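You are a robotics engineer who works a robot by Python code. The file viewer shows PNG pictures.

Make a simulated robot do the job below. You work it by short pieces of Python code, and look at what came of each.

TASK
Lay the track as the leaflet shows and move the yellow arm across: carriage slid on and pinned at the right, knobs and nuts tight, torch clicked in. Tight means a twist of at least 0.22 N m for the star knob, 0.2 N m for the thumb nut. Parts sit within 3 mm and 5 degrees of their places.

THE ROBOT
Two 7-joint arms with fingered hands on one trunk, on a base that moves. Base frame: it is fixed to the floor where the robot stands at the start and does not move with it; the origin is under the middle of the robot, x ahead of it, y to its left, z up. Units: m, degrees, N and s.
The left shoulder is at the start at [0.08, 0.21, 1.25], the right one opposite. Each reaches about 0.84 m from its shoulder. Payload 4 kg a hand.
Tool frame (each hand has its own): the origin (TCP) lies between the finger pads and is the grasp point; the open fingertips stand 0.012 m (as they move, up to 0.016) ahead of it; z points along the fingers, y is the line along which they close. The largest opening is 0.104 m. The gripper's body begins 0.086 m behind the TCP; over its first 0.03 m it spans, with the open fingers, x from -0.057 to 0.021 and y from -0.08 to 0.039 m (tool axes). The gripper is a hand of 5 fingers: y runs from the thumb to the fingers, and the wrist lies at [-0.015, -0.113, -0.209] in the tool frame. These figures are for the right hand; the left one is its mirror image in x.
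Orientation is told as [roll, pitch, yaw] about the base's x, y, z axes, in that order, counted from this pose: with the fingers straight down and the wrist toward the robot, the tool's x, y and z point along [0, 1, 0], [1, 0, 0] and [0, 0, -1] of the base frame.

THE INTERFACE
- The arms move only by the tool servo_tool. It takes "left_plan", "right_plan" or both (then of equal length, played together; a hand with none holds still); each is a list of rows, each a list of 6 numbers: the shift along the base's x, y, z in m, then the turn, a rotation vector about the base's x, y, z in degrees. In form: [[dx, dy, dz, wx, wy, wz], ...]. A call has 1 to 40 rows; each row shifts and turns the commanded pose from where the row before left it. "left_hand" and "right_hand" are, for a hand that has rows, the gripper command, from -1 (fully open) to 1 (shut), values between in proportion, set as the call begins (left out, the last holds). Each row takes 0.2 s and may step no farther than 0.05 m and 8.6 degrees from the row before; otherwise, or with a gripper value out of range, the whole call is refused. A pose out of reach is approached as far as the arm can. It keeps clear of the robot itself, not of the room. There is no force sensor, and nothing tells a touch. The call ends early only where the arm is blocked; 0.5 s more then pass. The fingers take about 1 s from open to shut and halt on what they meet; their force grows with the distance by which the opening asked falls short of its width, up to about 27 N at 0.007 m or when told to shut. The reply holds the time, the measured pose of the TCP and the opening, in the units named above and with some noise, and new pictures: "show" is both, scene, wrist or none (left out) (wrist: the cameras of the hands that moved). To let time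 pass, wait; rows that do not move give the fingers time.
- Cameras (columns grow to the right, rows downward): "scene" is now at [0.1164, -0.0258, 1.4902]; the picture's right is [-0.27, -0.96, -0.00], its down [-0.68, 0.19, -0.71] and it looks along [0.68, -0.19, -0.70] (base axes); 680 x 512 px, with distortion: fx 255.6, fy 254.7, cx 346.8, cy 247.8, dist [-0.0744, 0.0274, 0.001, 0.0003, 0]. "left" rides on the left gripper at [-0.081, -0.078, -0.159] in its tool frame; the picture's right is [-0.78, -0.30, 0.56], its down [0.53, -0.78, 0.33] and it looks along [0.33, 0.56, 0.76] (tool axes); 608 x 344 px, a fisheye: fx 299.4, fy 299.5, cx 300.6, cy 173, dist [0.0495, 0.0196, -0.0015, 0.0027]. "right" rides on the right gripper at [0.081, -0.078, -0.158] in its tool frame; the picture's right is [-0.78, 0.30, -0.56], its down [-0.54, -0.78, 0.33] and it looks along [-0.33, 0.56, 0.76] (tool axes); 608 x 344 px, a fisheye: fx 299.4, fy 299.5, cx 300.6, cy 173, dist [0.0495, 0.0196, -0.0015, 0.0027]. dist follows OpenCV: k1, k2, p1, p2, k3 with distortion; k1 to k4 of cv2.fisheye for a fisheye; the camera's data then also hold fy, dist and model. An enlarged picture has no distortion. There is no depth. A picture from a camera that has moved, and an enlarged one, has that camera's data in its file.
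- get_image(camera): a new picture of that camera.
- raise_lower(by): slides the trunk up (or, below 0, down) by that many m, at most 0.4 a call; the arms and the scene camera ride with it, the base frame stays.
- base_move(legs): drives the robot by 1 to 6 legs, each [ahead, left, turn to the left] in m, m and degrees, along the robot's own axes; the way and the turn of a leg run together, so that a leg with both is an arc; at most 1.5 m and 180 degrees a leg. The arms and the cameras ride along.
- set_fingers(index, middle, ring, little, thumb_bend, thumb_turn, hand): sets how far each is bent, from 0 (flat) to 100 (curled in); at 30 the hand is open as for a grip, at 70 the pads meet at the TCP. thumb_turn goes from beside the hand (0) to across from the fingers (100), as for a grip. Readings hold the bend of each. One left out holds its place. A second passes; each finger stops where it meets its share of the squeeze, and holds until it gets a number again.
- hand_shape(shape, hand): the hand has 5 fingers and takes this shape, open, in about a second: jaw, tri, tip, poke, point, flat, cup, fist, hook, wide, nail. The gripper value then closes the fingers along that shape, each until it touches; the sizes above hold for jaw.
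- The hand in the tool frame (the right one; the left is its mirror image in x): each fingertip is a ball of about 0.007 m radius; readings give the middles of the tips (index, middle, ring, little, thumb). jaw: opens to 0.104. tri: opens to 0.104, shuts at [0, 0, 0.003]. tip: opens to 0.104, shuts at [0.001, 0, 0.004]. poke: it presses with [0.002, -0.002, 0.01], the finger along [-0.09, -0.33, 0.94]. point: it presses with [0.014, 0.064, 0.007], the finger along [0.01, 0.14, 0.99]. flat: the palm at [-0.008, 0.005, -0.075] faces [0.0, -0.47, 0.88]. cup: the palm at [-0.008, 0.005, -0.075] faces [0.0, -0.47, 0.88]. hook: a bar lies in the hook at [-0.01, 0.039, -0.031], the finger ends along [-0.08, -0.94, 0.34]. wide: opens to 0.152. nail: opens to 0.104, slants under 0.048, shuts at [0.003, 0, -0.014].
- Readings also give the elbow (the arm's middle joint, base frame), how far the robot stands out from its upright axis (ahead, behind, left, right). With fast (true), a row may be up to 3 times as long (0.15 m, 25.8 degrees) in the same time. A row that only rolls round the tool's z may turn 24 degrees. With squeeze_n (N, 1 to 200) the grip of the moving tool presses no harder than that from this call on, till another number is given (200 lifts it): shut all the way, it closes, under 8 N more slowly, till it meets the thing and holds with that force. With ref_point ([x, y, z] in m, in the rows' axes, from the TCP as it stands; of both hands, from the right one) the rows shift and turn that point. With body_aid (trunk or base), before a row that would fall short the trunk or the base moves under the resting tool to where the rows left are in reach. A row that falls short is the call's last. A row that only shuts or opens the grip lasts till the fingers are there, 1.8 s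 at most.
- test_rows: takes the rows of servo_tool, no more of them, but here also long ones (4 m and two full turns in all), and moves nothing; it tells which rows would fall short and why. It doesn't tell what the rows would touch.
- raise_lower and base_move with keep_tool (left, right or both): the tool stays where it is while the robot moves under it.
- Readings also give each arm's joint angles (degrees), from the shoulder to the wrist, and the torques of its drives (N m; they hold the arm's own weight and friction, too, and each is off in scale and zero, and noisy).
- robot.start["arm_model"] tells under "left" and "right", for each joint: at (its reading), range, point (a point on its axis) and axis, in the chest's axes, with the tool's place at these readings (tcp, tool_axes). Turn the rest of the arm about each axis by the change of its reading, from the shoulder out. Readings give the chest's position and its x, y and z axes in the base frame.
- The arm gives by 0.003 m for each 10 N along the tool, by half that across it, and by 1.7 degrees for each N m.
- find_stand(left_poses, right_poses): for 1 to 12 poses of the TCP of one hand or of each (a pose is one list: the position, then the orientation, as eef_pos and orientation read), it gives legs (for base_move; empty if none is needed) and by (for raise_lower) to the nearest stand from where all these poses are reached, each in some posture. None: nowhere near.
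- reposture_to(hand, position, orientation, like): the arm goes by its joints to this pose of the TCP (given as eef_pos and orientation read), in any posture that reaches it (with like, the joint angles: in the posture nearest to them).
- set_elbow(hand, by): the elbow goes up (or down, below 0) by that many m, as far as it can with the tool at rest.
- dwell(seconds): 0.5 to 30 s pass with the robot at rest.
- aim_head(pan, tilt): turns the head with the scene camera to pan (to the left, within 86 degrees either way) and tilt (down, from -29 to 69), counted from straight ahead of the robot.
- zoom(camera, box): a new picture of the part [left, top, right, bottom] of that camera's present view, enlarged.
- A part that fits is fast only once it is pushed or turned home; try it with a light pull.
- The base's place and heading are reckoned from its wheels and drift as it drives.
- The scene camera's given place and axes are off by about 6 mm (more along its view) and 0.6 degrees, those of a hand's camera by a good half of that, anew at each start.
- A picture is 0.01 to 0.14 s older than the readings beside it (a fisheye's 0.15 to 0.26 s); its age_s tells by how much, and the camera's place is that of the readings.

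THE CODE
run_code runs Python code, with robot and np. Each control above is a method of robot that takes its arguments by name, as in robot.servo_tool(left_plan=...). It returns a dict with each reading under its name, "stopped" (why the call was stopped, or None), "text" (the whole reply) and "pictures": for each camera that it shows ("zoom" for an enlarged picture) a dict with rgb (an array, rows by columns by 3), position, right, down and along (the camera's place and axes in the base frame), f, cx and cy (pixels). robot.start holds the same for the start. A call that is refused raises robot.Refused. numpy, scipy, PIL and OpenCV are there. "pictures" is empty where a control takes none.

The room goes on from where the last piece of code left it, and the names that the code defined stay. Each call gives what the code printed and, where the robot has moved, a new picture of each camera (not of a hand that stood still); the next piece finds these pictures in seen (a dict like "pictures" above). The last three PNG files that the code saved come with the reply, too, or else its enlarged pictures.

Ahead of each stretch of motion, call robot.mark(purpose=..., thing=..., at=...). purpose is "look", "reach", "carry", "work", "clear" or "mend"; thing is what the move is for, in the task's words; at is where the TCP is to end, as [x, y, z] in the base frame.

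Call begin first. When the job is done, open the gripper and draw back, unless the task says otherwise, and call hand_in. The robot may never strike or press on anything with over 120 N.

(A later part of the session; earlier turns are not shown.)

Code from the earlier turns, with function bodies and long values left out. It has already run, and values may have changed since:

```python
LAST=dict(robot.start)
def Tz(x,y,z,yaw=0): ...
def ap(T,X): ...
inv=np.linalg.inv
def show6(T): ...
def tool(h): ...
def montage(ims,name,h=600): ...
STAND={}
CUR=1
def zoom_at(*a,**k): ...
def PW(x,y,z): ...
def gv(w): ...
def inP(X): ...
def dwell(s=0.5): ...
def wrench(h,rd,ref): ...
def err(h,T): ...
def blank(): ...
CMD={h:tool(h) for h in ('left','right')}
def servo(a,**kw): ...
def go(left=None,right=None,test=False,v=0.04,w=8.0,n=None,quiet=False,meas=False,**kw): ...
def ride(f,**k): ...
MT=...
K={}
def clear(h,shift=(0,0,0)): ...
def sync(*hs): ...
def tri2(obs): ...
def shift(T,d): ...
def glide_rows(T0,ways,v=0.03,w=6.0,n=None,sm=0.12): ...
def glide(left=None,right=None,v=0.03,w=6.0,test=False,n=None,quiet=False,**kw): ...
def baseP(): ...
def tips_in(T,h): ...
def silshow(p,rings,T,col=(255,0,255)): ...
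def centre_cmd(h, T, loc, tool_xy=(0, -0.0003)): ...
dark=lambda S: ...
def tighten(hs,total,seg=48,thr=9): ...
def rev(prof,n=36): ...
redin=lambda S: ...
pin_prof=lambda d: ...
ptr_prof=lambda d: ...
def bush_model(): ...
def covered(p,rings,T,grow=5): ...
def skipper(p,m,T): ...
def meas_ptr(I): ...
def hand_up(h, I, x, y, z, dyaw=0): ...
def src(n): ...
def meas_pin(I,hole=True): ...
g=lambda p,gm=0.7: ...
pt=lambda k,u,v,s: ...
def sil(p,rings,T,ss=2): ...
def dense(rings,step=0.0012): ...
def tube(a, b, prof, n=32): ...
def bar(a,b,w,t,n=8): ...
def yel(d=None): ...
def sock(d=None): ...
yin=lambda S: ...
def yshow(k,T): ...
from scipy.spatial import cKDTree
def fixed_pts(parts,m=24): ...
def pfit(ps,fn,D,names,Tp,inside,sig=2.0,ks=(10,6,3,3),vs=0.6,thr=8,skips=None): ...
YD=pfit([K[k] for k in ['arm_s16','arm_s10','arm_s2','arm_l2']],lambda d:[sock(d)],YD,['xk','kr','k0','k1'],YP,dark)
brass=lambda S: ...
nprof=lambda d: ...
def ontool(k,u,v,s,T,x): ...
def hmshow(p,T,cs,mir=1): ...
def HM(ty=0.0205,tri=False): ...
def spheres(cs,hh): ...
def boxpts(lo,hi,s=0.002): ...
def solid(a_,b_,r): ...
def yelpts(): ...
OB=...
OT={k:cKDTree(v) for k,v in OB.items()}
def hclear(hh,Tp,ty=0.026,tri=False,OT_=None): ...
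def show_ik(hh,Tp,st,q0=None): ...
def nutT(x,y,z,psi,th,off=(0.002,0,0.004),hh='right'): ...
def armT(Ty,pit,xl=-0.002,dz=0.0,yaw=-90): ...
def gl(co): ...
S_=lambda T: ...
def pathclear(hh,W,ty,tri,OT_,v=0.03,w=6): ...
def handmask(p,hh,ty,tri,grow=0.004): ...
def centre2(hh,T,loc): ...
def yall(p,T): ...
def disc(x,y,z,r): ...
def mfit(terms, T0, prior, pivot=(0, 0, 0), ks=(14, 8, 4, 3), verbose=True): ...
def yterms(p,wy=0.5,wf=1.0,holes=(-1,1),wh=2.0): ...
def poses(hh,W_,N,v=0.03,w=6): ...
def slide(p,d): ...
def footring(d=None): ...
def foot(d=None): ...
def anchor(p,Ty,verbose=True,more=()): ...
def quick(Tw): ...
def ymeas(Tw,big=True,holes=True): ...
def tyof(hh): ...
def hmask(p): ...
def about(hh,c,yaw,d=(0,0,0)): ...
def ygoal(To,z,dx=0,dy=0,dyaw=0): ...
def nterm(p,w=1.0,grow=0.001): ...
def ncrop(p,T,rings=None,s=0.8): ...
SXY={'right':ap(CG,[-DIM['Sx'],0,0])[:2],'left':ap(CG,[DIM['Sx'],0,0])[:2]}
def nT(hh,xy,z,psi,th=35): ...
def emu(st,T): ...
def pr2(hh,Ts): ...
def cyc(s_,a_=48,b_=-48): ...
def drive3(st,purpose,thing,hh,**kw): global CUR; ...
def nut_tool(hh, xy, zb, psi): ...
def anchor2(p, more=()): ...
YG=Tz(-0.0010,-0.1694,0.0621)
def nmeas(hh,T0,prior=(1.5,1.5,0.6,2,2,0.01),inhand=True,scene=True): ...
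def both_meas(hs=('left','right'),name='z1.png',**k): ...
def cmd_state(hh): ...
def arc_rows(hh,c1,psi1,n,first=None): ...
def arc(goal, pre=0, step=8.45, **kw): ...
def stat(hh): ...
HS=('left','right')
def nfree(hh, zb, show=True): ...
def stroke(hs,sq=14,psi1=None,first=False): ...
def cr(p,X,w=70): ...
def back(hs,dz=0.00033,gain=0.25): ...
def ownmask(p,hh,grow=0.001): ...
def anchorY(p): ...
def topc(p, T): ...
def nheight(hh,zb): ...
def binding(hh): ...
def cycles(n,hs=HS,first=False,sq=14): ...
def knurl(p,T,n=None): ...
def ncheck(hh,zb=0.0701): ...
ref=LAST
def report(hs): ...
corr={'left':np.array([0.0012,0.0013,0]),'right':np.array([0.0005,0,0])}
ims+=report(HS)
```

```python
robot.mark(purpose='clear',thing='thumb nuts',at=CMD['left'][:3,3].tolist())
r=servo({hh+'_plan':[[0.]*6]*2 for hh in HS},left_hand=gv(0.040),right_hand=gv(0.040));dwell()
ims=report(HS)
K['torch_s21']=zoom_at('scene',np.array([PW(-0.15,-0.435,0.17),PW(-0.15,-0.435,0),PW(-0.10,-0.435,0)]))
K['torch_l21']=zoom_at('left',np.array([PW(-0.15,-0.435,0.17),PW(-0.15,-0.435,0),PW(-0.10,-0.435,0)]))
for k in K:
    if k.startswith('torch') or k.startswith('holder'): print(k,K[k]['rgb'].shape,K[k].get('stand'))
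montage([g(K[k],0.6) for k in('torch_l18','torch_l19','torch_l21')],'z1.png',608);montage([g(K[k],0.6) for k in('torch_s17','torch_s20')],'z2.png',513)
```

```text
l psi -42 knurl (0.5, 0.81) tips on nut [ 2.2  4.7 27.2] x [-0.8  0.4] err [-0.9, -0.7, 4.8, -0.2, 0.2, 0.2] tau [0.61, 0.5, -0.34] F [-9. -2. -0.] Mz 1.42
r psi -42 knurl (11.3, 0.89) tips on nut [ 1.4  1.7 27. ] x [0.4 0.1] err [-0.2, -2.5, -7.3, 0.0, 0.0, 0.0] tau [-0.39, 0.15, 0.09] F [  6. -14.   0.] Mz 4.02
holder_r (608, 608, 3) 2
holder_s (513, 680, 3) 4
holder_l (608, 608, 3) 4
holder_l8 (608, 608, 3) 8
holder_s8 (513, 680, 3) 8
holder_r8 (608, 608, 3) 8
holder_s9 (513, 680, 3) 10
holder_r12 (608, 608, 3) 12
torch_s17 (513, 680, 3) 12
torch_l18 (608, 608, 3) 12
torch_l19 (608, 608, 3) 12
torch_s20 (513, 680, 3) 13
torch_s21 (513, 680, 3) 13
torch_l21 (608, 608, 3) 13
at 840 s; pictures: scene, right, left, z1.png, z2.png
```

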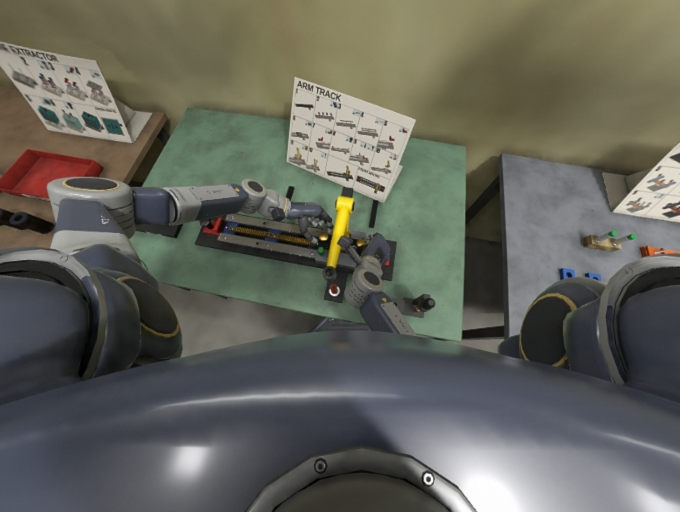

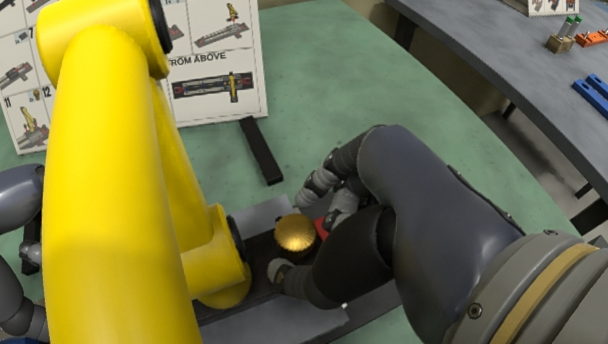

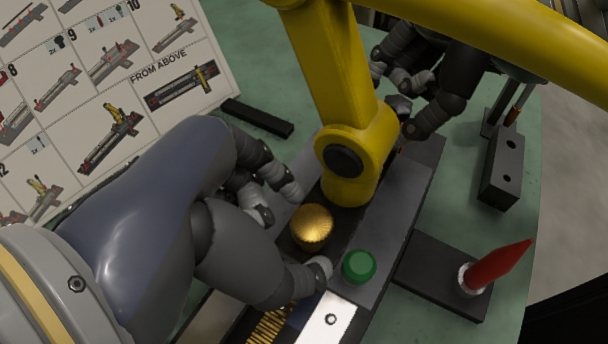

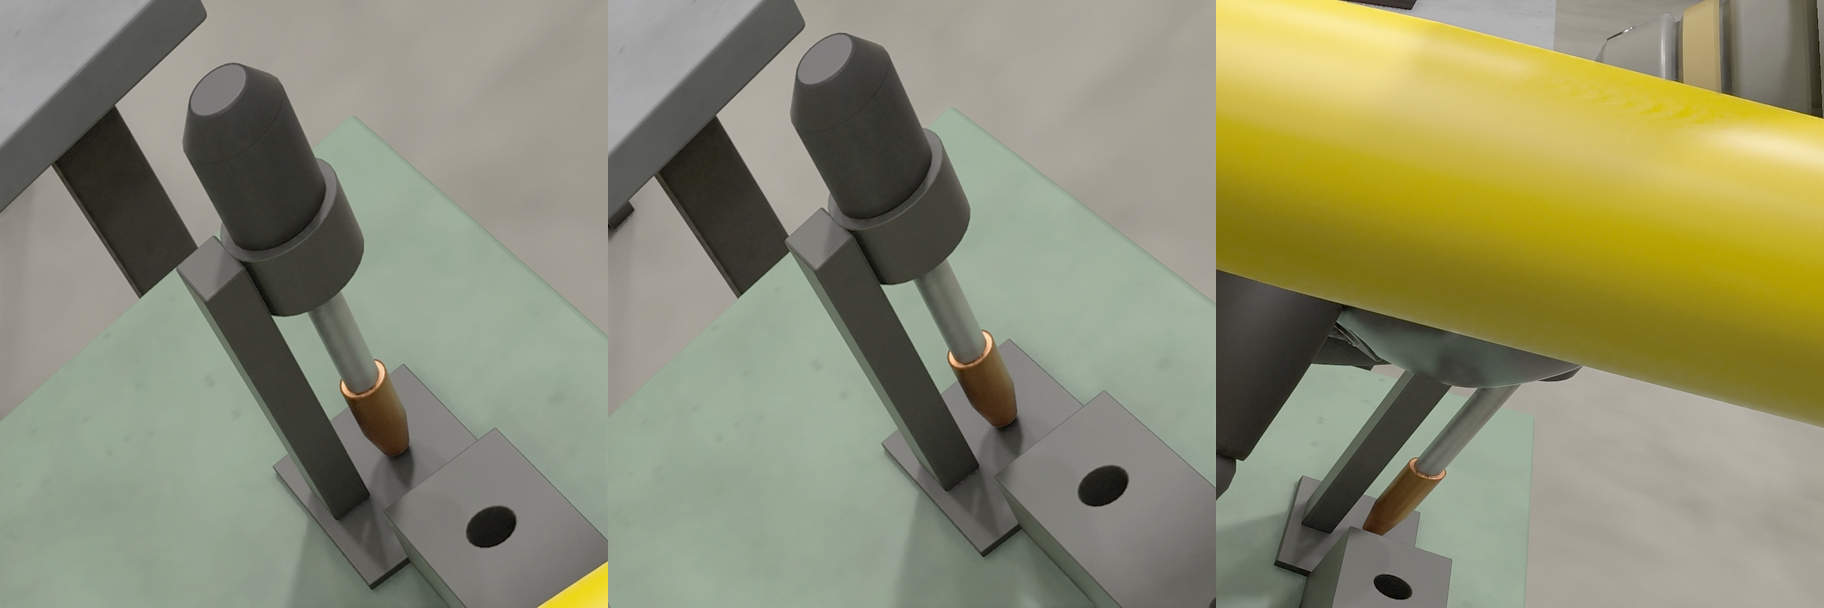

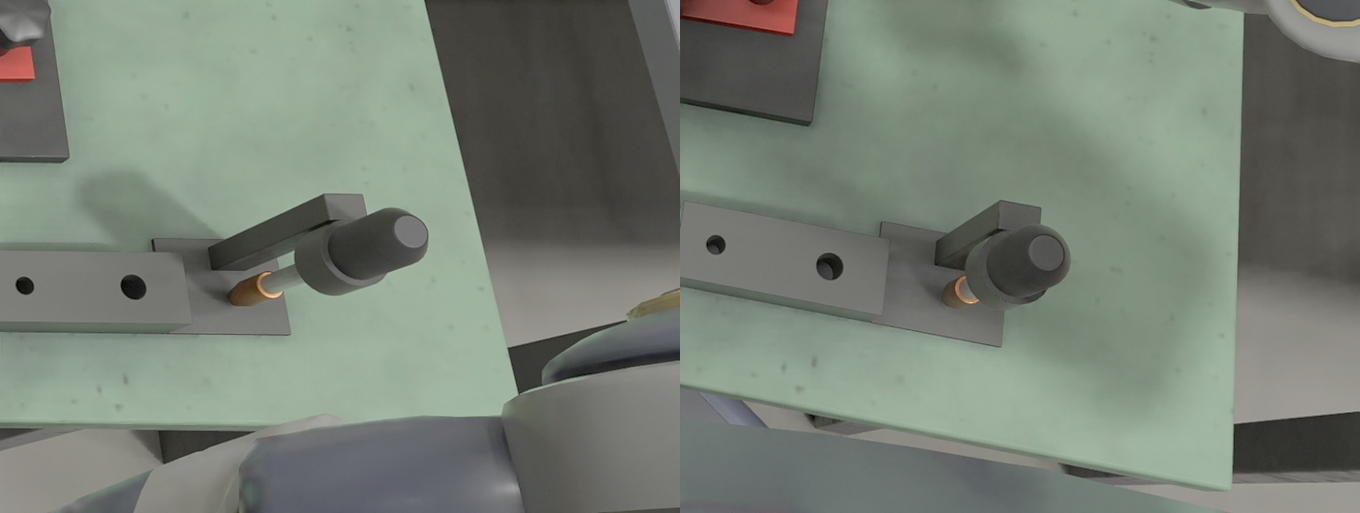

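```python
pt1=lambda k,u,v:(K[k],(u,v))
top=tri2([pt1('torch_l18',219,90),pt1('torch_l19',218,59),pt1('torch_s17',410,232),pt1('torch_s20',366,253)]);print(top)
cu=tri2([pt1('torch_l18',363,378),pt1('torch_l19',362,348),pt1('torch_l21',212,470),pt1('torch_s17',269,286),pt1('torch_s20',288,289)]);print(cu)
print(tri2([pt1('torch_l18',397,451),pt1('torch_l19',396,422),pt1('torch_s17',234,297)]))
TD=dict(x=top[0],y=top[1],hr=0.0135,h0=0.115,h1=0.146,h2=top[2],tr=0.008,rr=0.017,r0=0.092,r1=0.116,sr=0.006,cr=0.008,c1=cu[2],c0=cu[2]-0.02,tz=0.0,tp=0.0045)
def tparts(d):
    o=np.array([d['x'],d['y'],0]);f=lambda pr:[R_+o for R_ in rev(pr,32)]
    return [f([(d['hr'],d['r1']),(d['hr'],d['h1']),(d['tr'],d['h2'])]),f([(d['rr'],d['r0']),(d['rr'],d['r1'])]),f([(d['sr'],d['c1']),(d['sr'],d['r0'])]),f([(d['tp'],d['tz']),(d['cr'],d['c0']),(d['cr'],d['c1'])])]
tk=['torch_l18','torch_l19','torch_s17','torch_s20','torch_l21']
def tshow(k): 
    p=K[k];return silshow(dict(p,rgb=g(p,0.6)),tparts(TD),STAND[p['stand']])
montage([tshow(k) for k in tk[1:4]],'z1.png',560)
```

```text
[-0.1514 -0.43    0.1576]
[-0.1515 -0.4292  0.0347]
[-0.1507 -0.43   -0.0071]
at 840 s; pictures: none, as the robot has not moved
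```

```python
TD.update(tz=-0.003)
TD=pfit([K[k] for k in tk[:4]],tparts,TD,['x','y','hr','h1','h2','tr','rr','r0','r1','sr','cr','c1','c0','tz','tp'],np.eye(4),None,sig=[1,1,2,4,2,2,2,4,4,1,1,2,4,3,1],ks=(12,8,4,3),thr=4)
montage([tshow(k) for k in tk[1:4]],'z3.png',540)
```

```text
{'x': np.float64(-151.1), 'y': np.float64(-429.6), 'hr': np.float64(13.9), 'h1': np.float64(148.5), 'h2': np.float64(158.8), 'tr': np.float64(7.9), 'rr': np.float64(16.9), 'r0': np.float64(90.2), 'r1': np.float64(114.5), 'sr': np.float64(5.4), 'cr': np.float64(7.2), 'c1': np.float64(33.3), 'c0': np.float64(10.1), 'tz': np.float64(-3.1), 'tp': np.float64(4.8)} med 0.16 [209, 210, 121, 75] views [-0.5  0.4 -0.6 -0.3  0.3 -0.2  0.5 -0.4  0.4  0.4 -0.1  0.2]
at 840 s; pictures: z3.png
```

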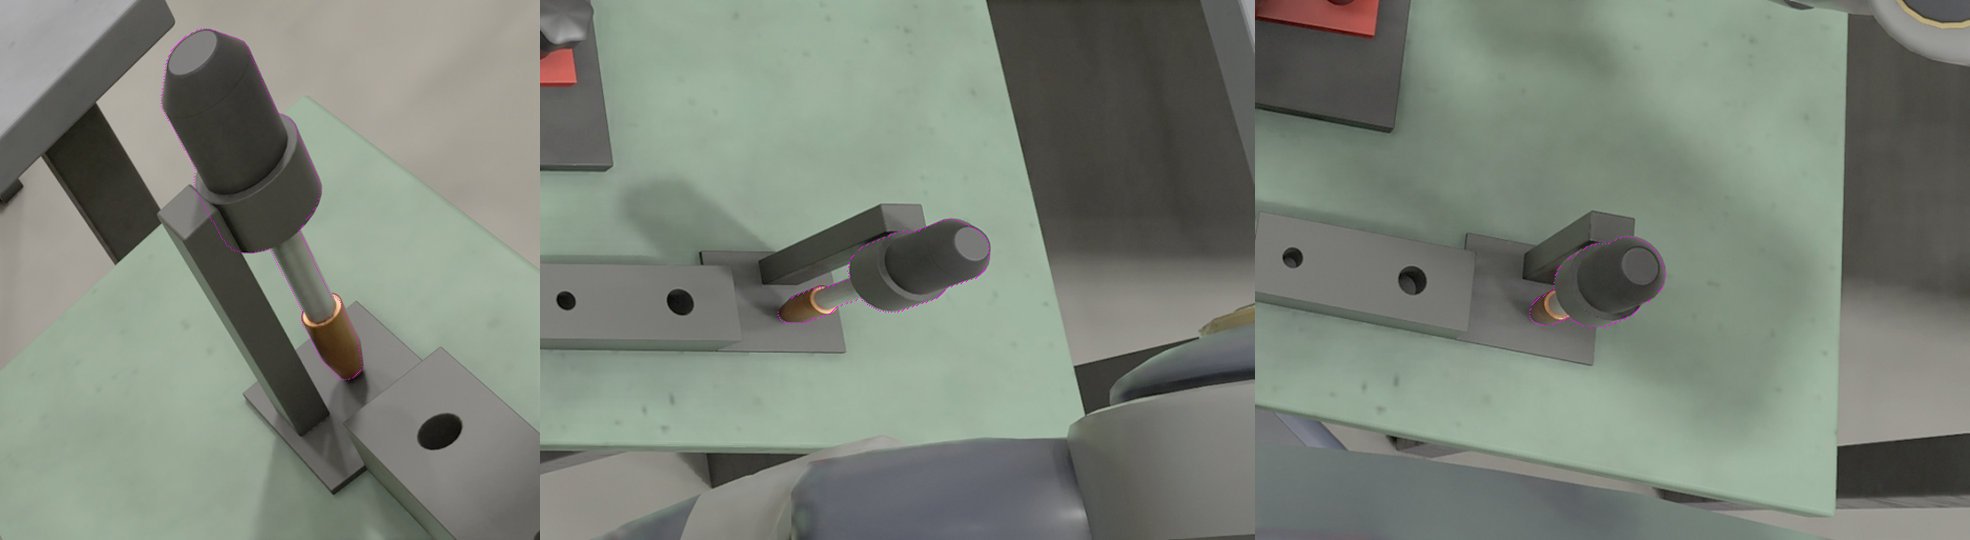

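```python
TXY=np.array([TD['x'],TD['y']]);KXY=ap(YG,[YD['xk'],0,0])[:2];KZ=YG[2,3]+YD['k1'];print(KXY,KZ)
def tT(xy,z,psi,th): return nutT(xy[0],xy[1],z,psi,th,off=(0,0,0.0035))
GZ=0.019
def torchpath(th,p0,p1):
    return [tT(TXY,TD['r1']+GZ+0.04,p0,th),tT(TXY,TD['r1']+GZ,p0,th),tT(TXY,TD['r1']+GZ+0.135,p0,th),tT((TXY+KXY)/2,KZ+GZ+0.13,(p0+p1)/2,th),tT(KXY,KZ+GZ+0.128,p1,th),tT(KXY,KZ+GZ-0.005,p1,th)]
C0=[S_(nT('right',SXY['right']+[0,-0.06],0.14,-25))]
res=[]
for st in [(*map(float,baseP()),1.459),(-0.50,-0.26,10,1.459)]:
    for th in (45,65,90):
        for p0,p1 in ((-30,-30),(0,-30),(0,0),(30,0),(30,30),(60,30)):
            o=pr2('right',C0+[emu(st,T_) for T_ in torchpath(th,p0,p1)]);res.append((st,th,p0,p1,o));print(round(st[0],2),th,p0,p1,o[:100])
blank()
```

```text
[-0.1407 -0.1694] 0.23353678148970425
-0.37 45 -30 -30  row 4, 5, 6, 7 (row 4: the arm would meet the robot's body; short by 0.091 m and 0.0 degrees
-0.37 45 0 -30  row 5, 6, 7 (row 5: the arm would meet the robot's body; short by 0.119 m and 11.0 degrees
-0.37 45 0 0  row 5, 6, 7 (row 5: the arm would meet the robot's body; short by 0.078 m and 0.0 degrees
-0.37 45 30 0  row 5, 6, 7 (row 5: the arm would meet the robot's body; short by 0.042 m and 4.0 degrees
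-0.37 45 30 30  row 5, 6, 7 (row 5: the arm would meet the robot's body; short by 0.014 m and 0.0 degrees
-0.37 45 60 30  row 5, 6, 7 (row 5: joint 2, 7 at its end (1 is at the shoulder); short by 0.026 m and 2.0 degrees
-0.37 65 -30 -30  row 4, 5, 6, 7 (row 4: the arm would meet the robot's body; short by 0.027 m and 0.0 degrees
-0.37 65 0 -30  row 5, 6, 7 (row 5: the arm would meet the robot's body; short by 0.081 m and 7.0 degrees
-0.37 65 0 0  row 5, 6, 7 (row 5: the arm would meet the robot's body; short by 0.007 m and 0.0 degrees
-0.37 65 30 0 ok
-0.37 65 30 30  row 6 (row 6: joint 2, 7 at its end (1 is at the shoulder); short by 0.088 m and 1.0 degrees
-0.37 65 60 30  row 6, 7 (row 6: joint 2, 7 at its end (1 is at the shoulder); short by 0.077 m and 9.0 degrees
-0.37 90 -30 -30  row 5, 6, 7 (row 5: the arm would meet the robot's body; short by 0.113 m and 0.0 degrees
-0.37 90 0 -30  row 5, 6, 7 (row 5: the arm would meet the robot's body; short by 0.031 m and 3.0 degrees
-0.37 90 0 0 ok
-0.37 90 30 0 ok
-0.37 90 30 30 ok
-0.37 90 60 30 ok
-0.5 45 -30 -30  row 5, 6 (row 5: the arm would meet the robot's body; short by 0.073 m and 0.0 degrees
-0.5 45 0 -30  row 5, 6, 7 (row 5: joint 2, 7 at its end (1 is at the shoulder); short by 0.171 m and 15.0 degrees
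-0.5 45 0 0  row 5, 6, 7 (row 5: joint 2, 7 at its end (1 is at the shoulder); short by 0.17 m and 0.0 degrees
-0.5 45 30 0  row 5, 6, 7 (row 5: joint 2, 7 at its end (1 is at the shoulder); short by 0.103 m and 9.0 degrees
-0.5 45 30 30  row 5, 6, 7 (row 5: joint 2, 7 at its end (1 is at the shoulder); short by 0.085 m and 0.0 degrees
-0.5 45 60 30  row 6, 7 (row 6: joint 1 at its end (1 is at the shoulder); short by 0.066 m and 7.0 degrees
-0.5 65 -30 -30 ok
-0.5 65 0 -30  row 5, 6 (row 5: joint 2, 7 at its end (1 is at the shoulder); short by 0.054 m and 5.0 degrees
-0.5 65 0 0  row 5, 6 (row 5: joint 2, 7 at its end (1 is at the shoulder); short by 0.043 m and 0.0 degrees
-0.5 65 30 0  row 5, 6 (row 5: joint 2, 7 at its end (1 is at the shoulder); short by 0.021 m and 2.0 degrees
-0.5 65 30 30  row 6, 7 (row 6: joint 2, 7 at its end (1 is at the shoulder); short by 0.12 m and 1.0 degrees
-0.5 65 60 30  row 2, 3, 4 (row 2: joint 1 at its end (1 is at the shoulder); short by 0.004 m and 3.0 degrees
-0.5 90 -30 -30 ok
-0.5 90 0 -30 ok
-0.5 90 0 0 ok
-0.5 90 30 0  row 3 (row 3: joint 1 at its end (1 is at the shoulder); short by 0.011 m and 0.0 degrees
-0.5 90 30 30  row 3 (row 3: joint 1 at its end (1 is at the shoulder); short by 0.011 m and 0.0 degrees
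-0.5 90 60 30  row 2, 3, 4 (row 2: joint 1 at its end (1 is at the shoulder); short by 0.026 m and 18.0 degrees
at 840 s; pictures: scene, z0.png
```

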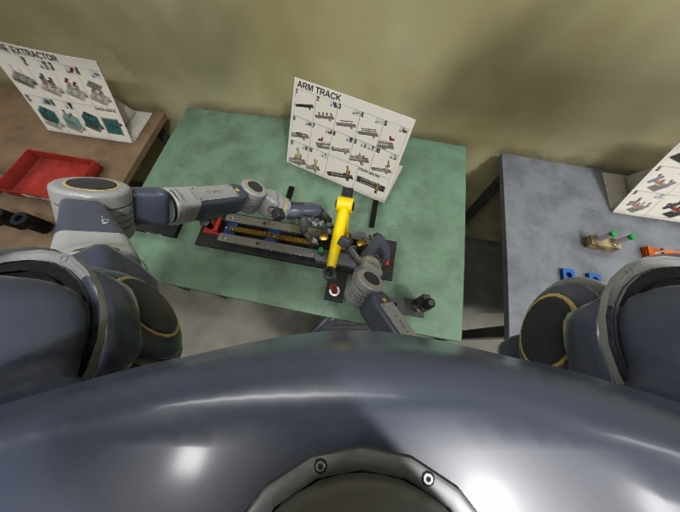

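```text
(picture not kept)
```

```python
def campx(hh,Tp,X):
    Tc=Tp@MT[hh];P=ap(inv(Tc),X);a_=np.arctan2(np.hypot(P[:,0],P[:,1]),P[:,2]);d_=a_*(1+0.0495*a_**2+0.0196*a_**4)*299.4/np.hypot(P[:,0],P[:,1]);return np.c_[300.6+P[:,0]*d_,173+P[:,1]*d_],Tc[:3,3]
PTS=np.array([[KXY[0],KXY[1],z_] for z_ in (0.205,0.235,0.29,0.35)]);c0,p0=cmd_state('left');best=[]
for th in (20,35,50,65,80):
  for psi in (-75,-60,-45,-30,-15):
    for x_ in (-0.12,-0.08,-0.04,0.0):
      for y_ in (-0.06,-0.02,0.02,0.06,0.10):
        for z_ in (0.14,0.18,0.22,0.26,0.30):
          Tp=nT('left',(x_,y_),z_,psi,th);U,cp=campx('left',Tp,PTS)
          if (U[:,0]<335).any() or (U[:,0]>595).any() or (U[:,1]<12).any() or (U[:,1]>335).any(): continue
          d_=cp-PTS[1];el=np.degrees(np.arctan2(d_[2],np.hypot(*d_[:2])))
          if el<24: continue
          best.append((np.linalg.norm([x_-c0[0],y_-c0[1],z_-c0[2]])+0.002*np.hypot(psi-p0,th-35),th,psi,x_,y_,z_,round(el),round(np.linalg.norm(d_),2),U.round().tolist()))
best.sort()
for b_ in best[:6]: print(b_,pr2('left',[S_(nT('left',SXY['left']+[0,0.04],0.13,-42)),S_(nT('left',b_[3:5],b_[5],b_[2],b_[1]))]),hclear('left',nT('left',b_[3:5],b_[5],b_[2],b_[1]),0.03))
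OB['torch']=np.concatenate([solid((*TXY,0),(*TXY,0.09),0.0075),solid((*TXY,0.09),(*TXY,TD['r1']),0.017),solid((*TXY,TD['r1']),(*TXY,0.159),0.014),boxpts((TXY[0]+0.016,TXY[1]-0.009,0),(TXY[0]+0.031,TXY[1]+0.009,TD['r1']))]);OT['torch']=cKDTree(OB['torch'])
OB['nuts']=np.concatenate([solid((*SXY[hh],0.07),(*SXY[hh],0.102),0.0135) for hh in HS]);OT['nuts']=cKDTree(OB['nuts'])
OS={'stand':cKDTree(np.concatenate([solid((*TXY,0.09),(*TXY,TD['r1']),0.017),boxpts((TXY[0]+0.016,TXY[1]-0.009,0),(TXY[0]+0.031,TXY[1]+0.009,TD['r1']))])),'table':cKDTree(boxpts((-0.23,-0.8,-0.012),(0.2,-0.3,-0.0108),0.01))}
for th in (70,80,90):
    for gz in (0.019,0.022):
        print(th,gz,[hclear('right',tT(TXY,TD['r1']+gz,p_,th),0.03,True,OS) for p_ in (15,30,45)],hclear('right',tT(KXY,KZ+gz-0.003,10,th),0.03,True,{'yel':OT['yel']}),pr2('right',C0+[S_(T_) for T_ in torchpath(th,30,10)]))
blank()
```

```text
(np.float64(0.13822782588215726), 50, -45, -0.04, -0.06, 0.18, 25, np.float64(0.26), [[471.0, 177.0], [493.0, 154.0], [538.0, 102.0], [593.0, 32.0]]) ok (np.float64(68.7), 'mid', 'yel')
(np.float64(0.1479689858891127), 35, -45, -0.04, -0.06, 0.22, 40, np.float64(0.25), [[469.0, 178.0], [485.0, 156.0], [519.0, 104.0], [566.0, 24.0]]) ok (np.float64(62.2), 'mid', 'yel')
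(np.float64(0.1675327442367558), 50, -30, -0.08, -0.06, 0.18, 28, np.float64(0.24), [[457.0, 184.0], [479.0, 159.0], [527.0, 104.0], [586.0, 26.0]]) ok (np.float64(79.5), 'mid', 'yel')
(np.float64(0.17256310297066937), 50, -45, -0.04, -0.06, 0.22, 33, np.float64(0.28), [[445.0, 203.0], [464.0, 184.0], [504.0, 141.0], [555.0, 80.0]]) ok (np.float64(64.0), 'mid', 'yel')
(np.float64(0.1793204004712083), 35, -45, 0.0, -0.06, 0.26, 44, np.float64(0.29), [[488.0, 217.0], [504.0, 201.0], [539.0, 164.0], [587.0, 106.0]]) ok (np.float64(60.7), 'mid', 'yel')
(np.float64(0.18038773131370975), 50, -30, -0.04, -0.06, 0.22, 34, np.float64(0.27), [[464.0, 239.0], [485.0, 222.0], [533.0, 181.0], [595.0, 121.0]]) ok (np.float64(70.7), 'tip', 'yel')
70 0.019 [(np.float64(2.9), 'tip', 'stand'), (np.float64(3.5), 'tip', 'stand'), (np.float64(7.2), 'tip', 'stand')] (np.float64(-0.7), 'tip', 'yel') ok
70 0.022 [(np.float64(5.9), 'tip', 'stand'), (np.float64(6.4), 'tip', 'stand'), (np.float64(9.4), 'tip', 'stand')] (np.float64(2.3), 'tip', 'yel') ok
80 0.019 [(np.float64(2.6), 'tip', 'stand'), (np.float64(3.7), 'tip', 'stand'), (np.float64(5.7), 'mid', 'stand')] (np.float64(-0.8), 'mid', 'yel') ok
80 0.022 [(np.float64(5.6), 'tip', 'stand'), (np.float64(6.5), 'tip', 'stand'), (np.float64(8.2), 'mid', 'stand')] (np.float64(2.0), 'mid', 'yel') ok
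90 0.019 [(np.float64(2.5), 'tip', 'stand'), (np.float64(2.4), 'mid', 'stand'), (np.float64(4.3), 'mid', 'stand')] (np.float64(-3.1), 'mid', 'yel') ok
90 0.022 [(np.float64(5.5), 'tip', 'stand'), (np.float64(5.1), 'mid', 'stand'), (np.float64(4.8), 'curl', 'stand')] (np.float64(-0.1), 'mid', 'yel') ok
at 840 s; pictures: scene, z0.png
```

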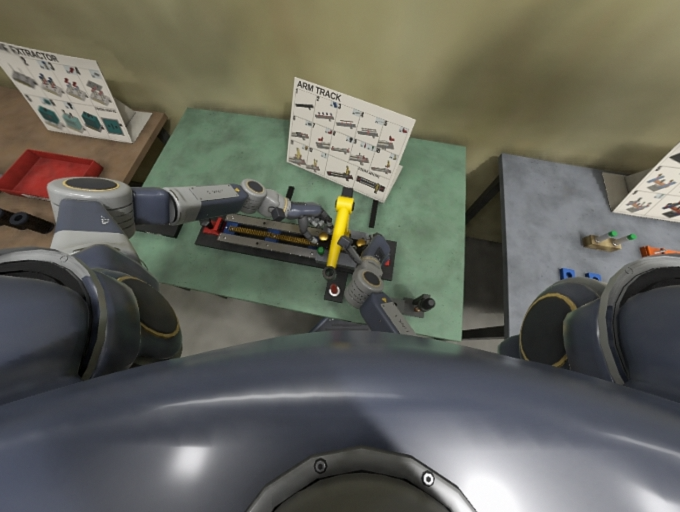

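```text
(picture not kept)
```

```python
sync('left','right');TH,GZ=72,0.0225
cl,_=cmd_state('left');cr_,_=cmd_state('right')
WL=[S_(nT('left',cl[:2]+[0,0.006],cl[2]+0.018,-42)),S_(nT('left',cl[:2]+[-0.01,0.035],0.15,-43)),S_(nT('left',(-0.04,-0.055),0.21,-45,40))]
WR=[S_(nT('right',cr_[:2]+[0,-0.007],cr_[2]+0.018,-40)),S_(nT('right',(-0.005,-0.29),0.165,-20,38)),S_(tT((-0.08,-0.41),0.235,18,58))]
WR2=[S_(tT(TXY+[0.012,-0.018],TD['r1']+GZ+0.05,30,TH)),S_(tT(TXY+[0.004,-0.008],TD['r1']+GZ+0.022,30,TH))]
N=max(len(glide_rows(CMD[hh],W_,0.025,6,None)) for hh,W_ in(('left',WL),('right',WR)))
for hh,W_ in(('left',WL),('right',WR)): print(hh,[hclear(hh,T_,0.028,False)[0] for T_ in poses(hh,W_,N,0.025,6)])
print(hclear('right',inv(STAND[CUR])@WR[-1],0.06,True),pr2('right',WR+WR2+[S_(T_) for T_ in torchpath(TH,30,20)[1:]]))
robot.mark(purpose='reach',thing='torch',at=WR2[-1][:3,3].tolist())
if glide(left=WL,right=WR,v=0.025,w=6):
    r=ride(robot.hand_shape,shape='tri',hand='right');sync('right')
    print(pathclear('right',WR2,0.04,True,OT),clear('right'))
    glide(right=WR2,v=0.02,w=5,right_hand=gv(0.050));dwell()
    print(clear('right'),LAST['right_fingertips'])
```

```text
left [np.float64(5.5), np.float64(5.3), np.float64(7.6), np.float64(14.0), np.float64(22.4), np.float64(31.1), np.float64(40.1), np.float64(48.9), np.float64(56.0), np.float64(58.5), np.float64(60.9), np.float64(64.4), np.float64(67.6), np.float64(68.8), np.float64(69.3)]
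right [np.float64(4.8), np.float64(5.3), np.float64(14.5), np.float64(31.1), np.float64(50.5), np.float64(71.1), np.float64(85.8), np.float64(86.0), np.float64(84.3), np.float64(80.5), np.float64(78.9), np.float64(75.4), np.float64(73.1), np.float64(73.3), np.float64(73.9)]
(np.float64(67.5), 'ttip', 'torch') ok
left 15 rows t 846.2 err [-0.56, -0.14, -0.53, 0.07, -0.21, 0.13] w 0.0414 q [53.8, 79.9, -130.7, 82.1, -23.0, 46.1, 119.5] elbow [-0.215, 0.241, 0.56]
right 15 rows t 846.2 err [0.97, 0.32, 0.11, 0.06, -0.19, -0.27] w 0.0393 q [-54.8, -63.1, 45.7, 102.7, -49.9, 48.8, 139.4] elbow [-0.389, -0.69, 0.477]
stopped None base [0.2643, -0.6457, -8.8] chest z 1.459
(np.float64(19.0), 'ttip', 'torch') {'upper': np.float64(0.352), 'fore': np.float64(0.181), 'hand': np.float64(0.083), 'cam': np.float64(0.192), 'tips': np.float64(0.023)}
right 9 rows t 850.4 err [0.51, 0.17, -0.23, -0.32, 0.16, 0.33] w 0.0491 q [-57.2, -49.3, 46.4, 71.2, -49.6, 79.6, 125.1] elbow [-0.366, -0.658, 0.418]
{'upper': np.float64(0.314), 'fore': np.float64(0.172), 'hand': np.float64(0.014), 'cam': np.float64(0.146), 'tips': np.float64(-0.068)} [[0.0102, 0.0322, 0.0043], [-0.0089, 0.032, 0.004], [-0.0254, -0.0083, -0.0548], [-0.0369, -0.0081, -0.0617], [-0.0002, -0.0327, 0.0028]]
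at 851 s; pictures: scene, right, left
```

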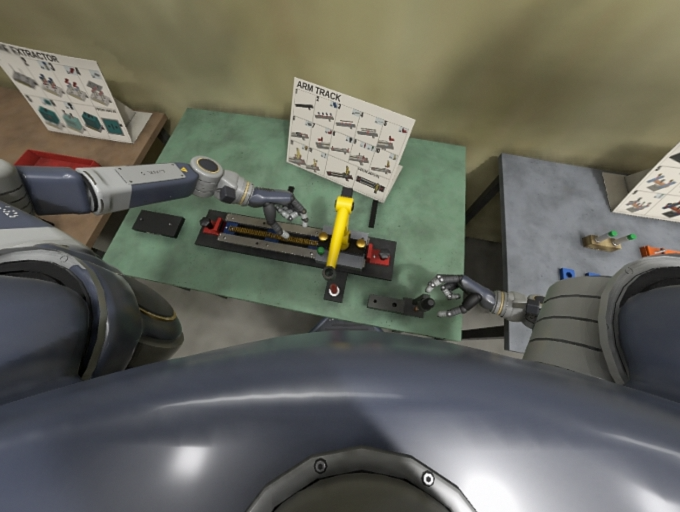

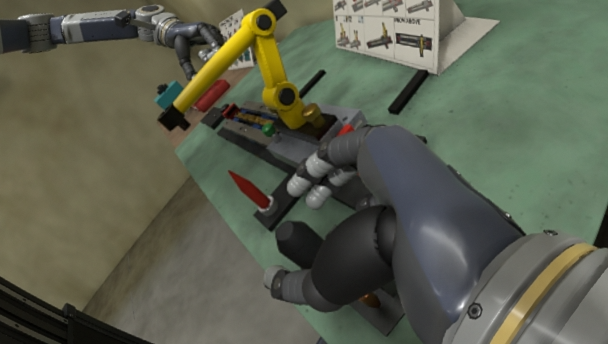

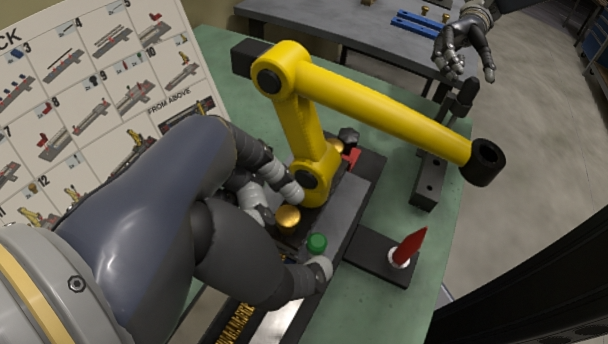

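```python
TOR=[(0.0048,-0.1176),(0.0072,-0.1044),(0.0072,-0.0812),(0.0054,-0.0812),(0.0054,-0.024),(0.008,-0.024),(0.008,0),(0.0139,0),(0.0139,0.034),(0.0079,0.0443)]
HAN=[(0.0139,0.001),(0.0139,0.034),(0.0079,0.0443)]
Tt=STAND[CUR]@Tz(TXY[0],TXY[1],TD['r1'])
pr_=zoom_at('right',ap(Tt,[0,0,0.03]),minsz=1.4);pz=zoom_at('scene',ap(Tt,[0,0,0.0]));pl=zoom_at('left',ap(Tt,[[0,0,0.06],[0,0,-0.12]]))
lowskip=lambda p_,T_:np.maximum(hmask(p_),covered(p_,rev([(0.017,-0.024),(0.017,0.001)]),T_,3))
Ta=mfit([(pr_,rev(HAN),dark,ownmask(pr_,'right',0.003)|handmask(pr_,'right',tyof('right'),True,0.002),1.0,4)],Tt,(3,3,0.5,0.1,0.1,0.01),ks=(24,12,6,3));print(show6(inv(STAND[CUR])@Ta),tips_in(Ta,'right'))
Tb=mfit([(pz,rev(HAN),dark,lowskip(pz,Tt),1.0,4)],Tt,(3,3,0.3,0.1,0.1,0.01),ks=(12,6,3));print(show6(inv(STAND[CUR])@Tb))
montage([silshow(dict(pr_,rgb=g(pr_,0.55)),rev(HAN),Ta),silshow(dict(pz,rgb=g(pz,0.6)),rev(HAN),Tb),g(pl,0.6)],'z1.png',560)
pn=zoom_at('right',PW(0,-0.228,0.08));pn2=zoom_at('left',PW(0,-0.112,0.08))
montage([g(pn,0.6),g(pn2,0.6)],'z2.png',700)
```

```text
mfit [(84, 0.0)] moved [ 1.68 -0.11  0.05  0.02  0.    0.  ]
[-149.41, -429.68, 114.58, 0.02, 0.0, 0.0] [[ 28.7  12.1  53.6]
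 [ 31.6   6.6  35.5]
 [-25.  -24.7  44.5]]
mfit [(24, 0.1)] moved [ 0.58 -0.36 -0.01  0.   -0.   -0.  ]
[-150.51, -429.93, 114.52, 0.0, -0.0, -0.0]
at 851 s; pictures: z1.png, z2.png
```

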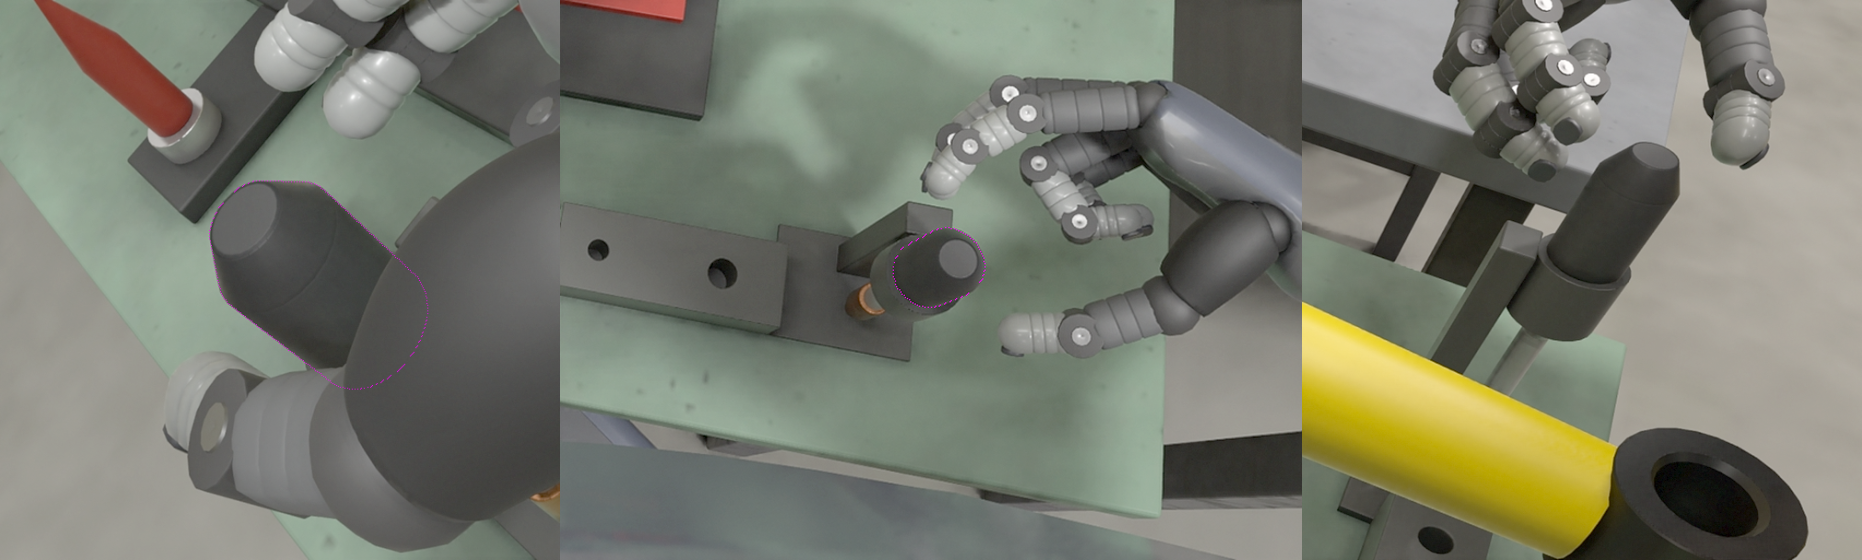

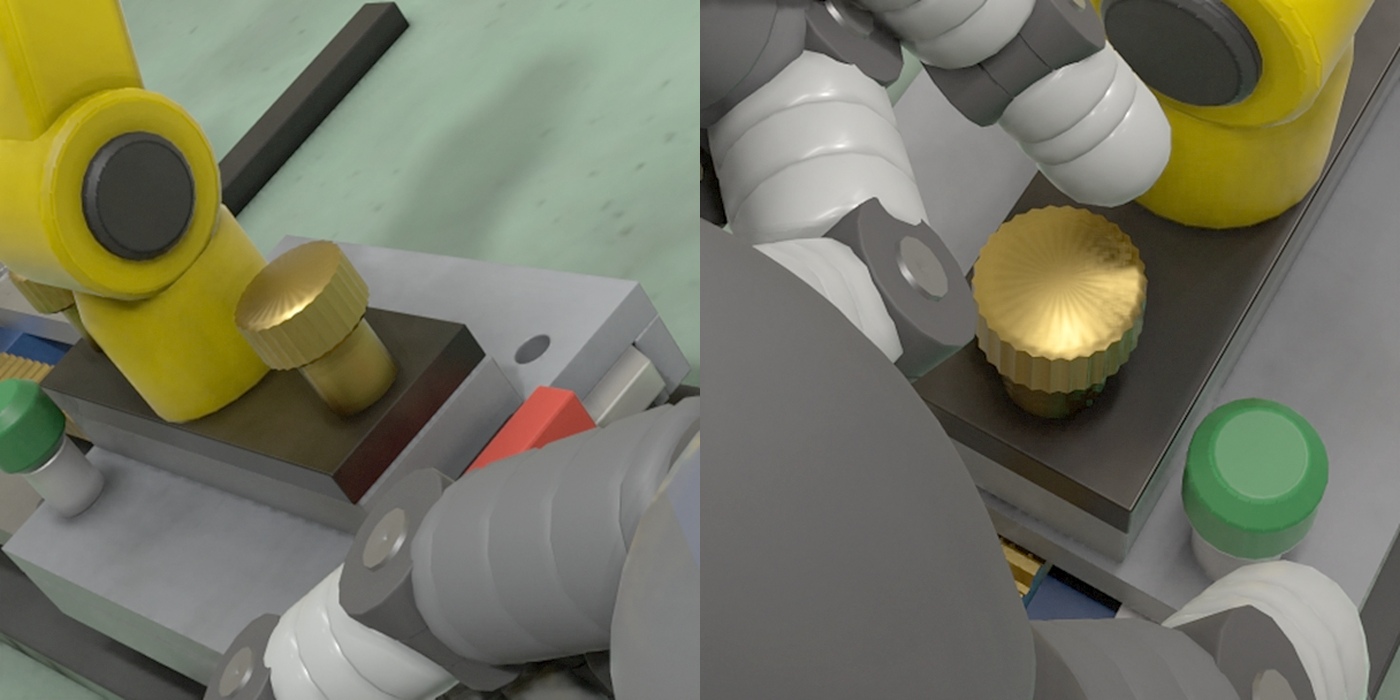

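```python
Tt=STAND[CUR]@Tz(-0.1498,-0.4298,TD['r1'])
G=centre_cmd('right',Tt,[0,0,GZ],(0.0003,0))
glide(right=G,v=0.008);dwell()
pr_=zoom_at('right',ap(Tt,[0,0,0.03]),minsz=1.4);pl=zoom_at('left',ap(Tt,[[0,0,0.06],[0,0,-0.02]]));pz=zoom_at('scene',ap(Tt,[0,0,0.0]))
Ta=mfit([(pr_,rev(HAN),dark,handmask(pr_,'right',tyof('right'),True,0.002),1.0,4)],Tt,(2,2,0.5,0.1,0.1,0.01),ks=(12,6,3));t_=tips_in(Ta,'right');print(t_,t_[[0,1,2,2]].mean(0))
montage([silshow(dict(pr_,rgb=g(pr_,0.55)),rev(HAN),Ta),g(pz,0.6),g(pl,0.6)],'z1.png',540)
```

```text
right 4 rows t 852.0 err [0.04, -0.8, -0.79, -0.24, 0.21, 0.33] w 0.0491 q [-58.3, -46.3, 45.5, 66.5, -49.9, 79.4, 122.2] elbow [-0.357, -0.65, 0.404]
mfit [(119, 0.0)] moved [-0.45 -0.15 -0.09  0.01 -0.02 -0.  ]
[[ 25.7  18.4  31. ]
 [ 28.6  12.9  13. ]
 [-28.  -18.4  22. ]] [-0.425 -1.375 22.   ]
at 853 s; pictures: scene, right, z1.png
```

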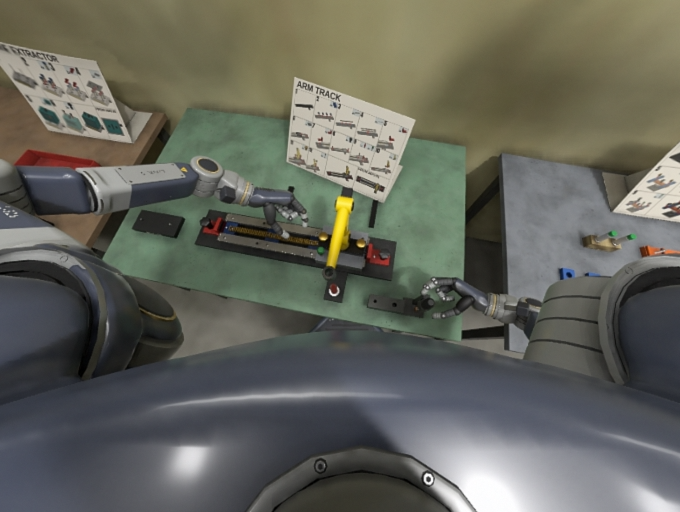

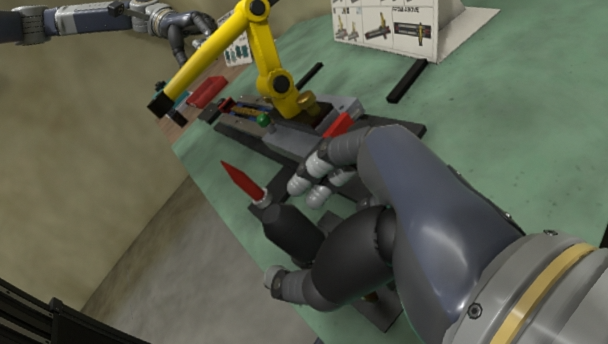

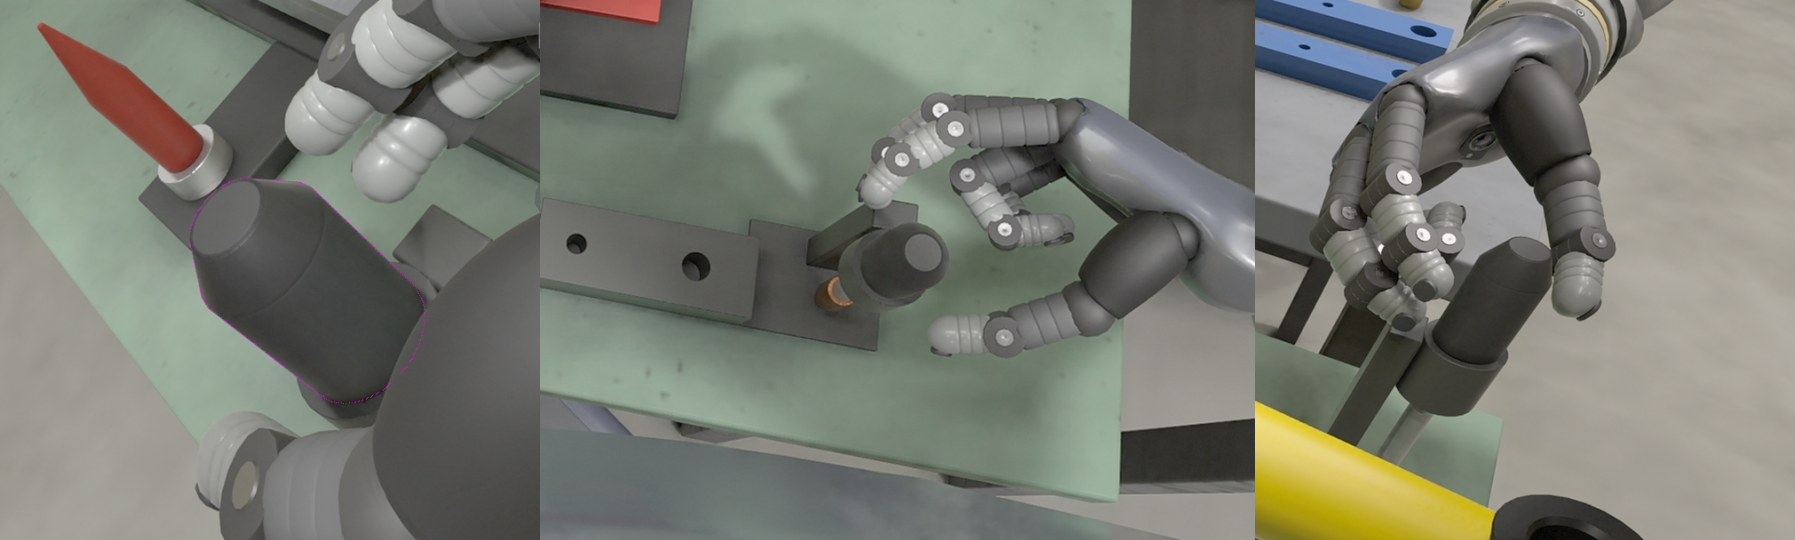

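```python
go(right=shift(CMD['right'],[0,0.0014,0]),n=1,quiet=True)
r=servo({'right_plan':[[0.]*6]},right_hand=1,squeeze_n=15);ref=LAST
print(LAST['right_width'],tips_in(Ta,'right'),err('right',CMD['right']))
IT=inv(tool('right'))@Ta
robot.mark(purpose='carry',thing='torch',at=shift(CMD['right'],[0,0,0.135])[:3,3].tolist())
glide(right=shift(CMD['right'],[0,0,0.046]),v=0.007);dwell();print(wrench('right',LAST,ref)[0])
RING=[(0.0169,-0.0243),(0.0169,0)]
cop=lambda S:np.clip(S[...,0]-S[...,1],-5,35)
def tmeas(T0,obst,prior=(1.5,1.5,1,3,3,0.01),cams=('right','scene','left')):
    # obst: (rings, pose) of what hides parts of the torch
    terms=[];pv=[]
    for c_ in cams:
        p_=zoom_at(c_,ap(T0,[0,0,0.025]),minsz=1.4) if c_=='right' else zoom_at(c_,ap(T0,[[0,0,0.05],[0,0,-0.13]]));pv.append(p_)
        m=handmask(p_,'right',tyof('right'),True,0.002)
        if c_!='right':
            for R_,T_ in obst: m=np.maximum(m,covered(p_,R_,T_,3))
        terms.append((p_,rev(HAN),dark,m,1.0 if c_=='right' else 0.6,4))
        if c_!='right': terms+=[(p_,rev(TOR[:3]),cop,lambda T_,p_=p_,m=m:np.maximum(m,covered(p_,rev(TOR[3:]),T_,2)),1.0,5),(p_,rev(TOR[3:7]),None,lambda T_,p_=p_,m=m:np.maximum(m,covered(p_,[rev(TOR[:3]),rev(TOR[7:])],T_,2)),0.7,4)]
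    T=mfit(terms,T0,prior,(0,0,GZ),ks=(16,8,4,3));return T,pv
def tshow2(pv,T): return [silshow(dict(p_,rgb=g(p_,0.6)),rev(TOR),T) for p_ in pv]
obS=[(rev(RING),Tt),(yel()+[sock()],STAND[CUR]@YG)]
T1,pv=tmeas(tool('right')@IT,obS);To=inv(STAND[CUR])@T1;print(show6(To),'nozzle top off',((ap(To,[0,0,-0.0812])[:2]-inP(Tt[:3,3])[:2])*1000).round(1),'tip',((ap(To,[0,0,-0.1176])[:2]-inP(Tt[:3,3])[:2])*1000).round(1))
montage(tshow2(pv,T1),'z1.png',560)
```

```text
0.0214 [[ 13.2  12.6  30.6]
 [ 15.5   7.2  13.4]
 [-17.  -10.   23.2]] [-0.03 -0.75 -0.09 -0.27  0.08  0.33]
right 10 rows t 857.4 err [-0.66, -1.39, 0.01, -0.27, 0.08, 0.33] w 0.0212 q [-54.5, -52.3, 45.3, 78.6, -49.7, 77.7, 128.5] elbow [-0.375, -0.66, 0.426]
[-0.3651 -0.5438 -1.755 ]
mfit [(48, 0.0), (28, 2.0), (55, 0.4), (40, 0.0), (52, 0.5)] moved [-1.24  0.23 -0.21  0.81  0.58  0.  ]
[-152.5, -430.19, 160.23, 0.82, 0.56, 0.0] nozzle top off [-3.5  0.8] tip [-3.9  1.3]
at 858 s; pictures: scene, right, z1.png
```

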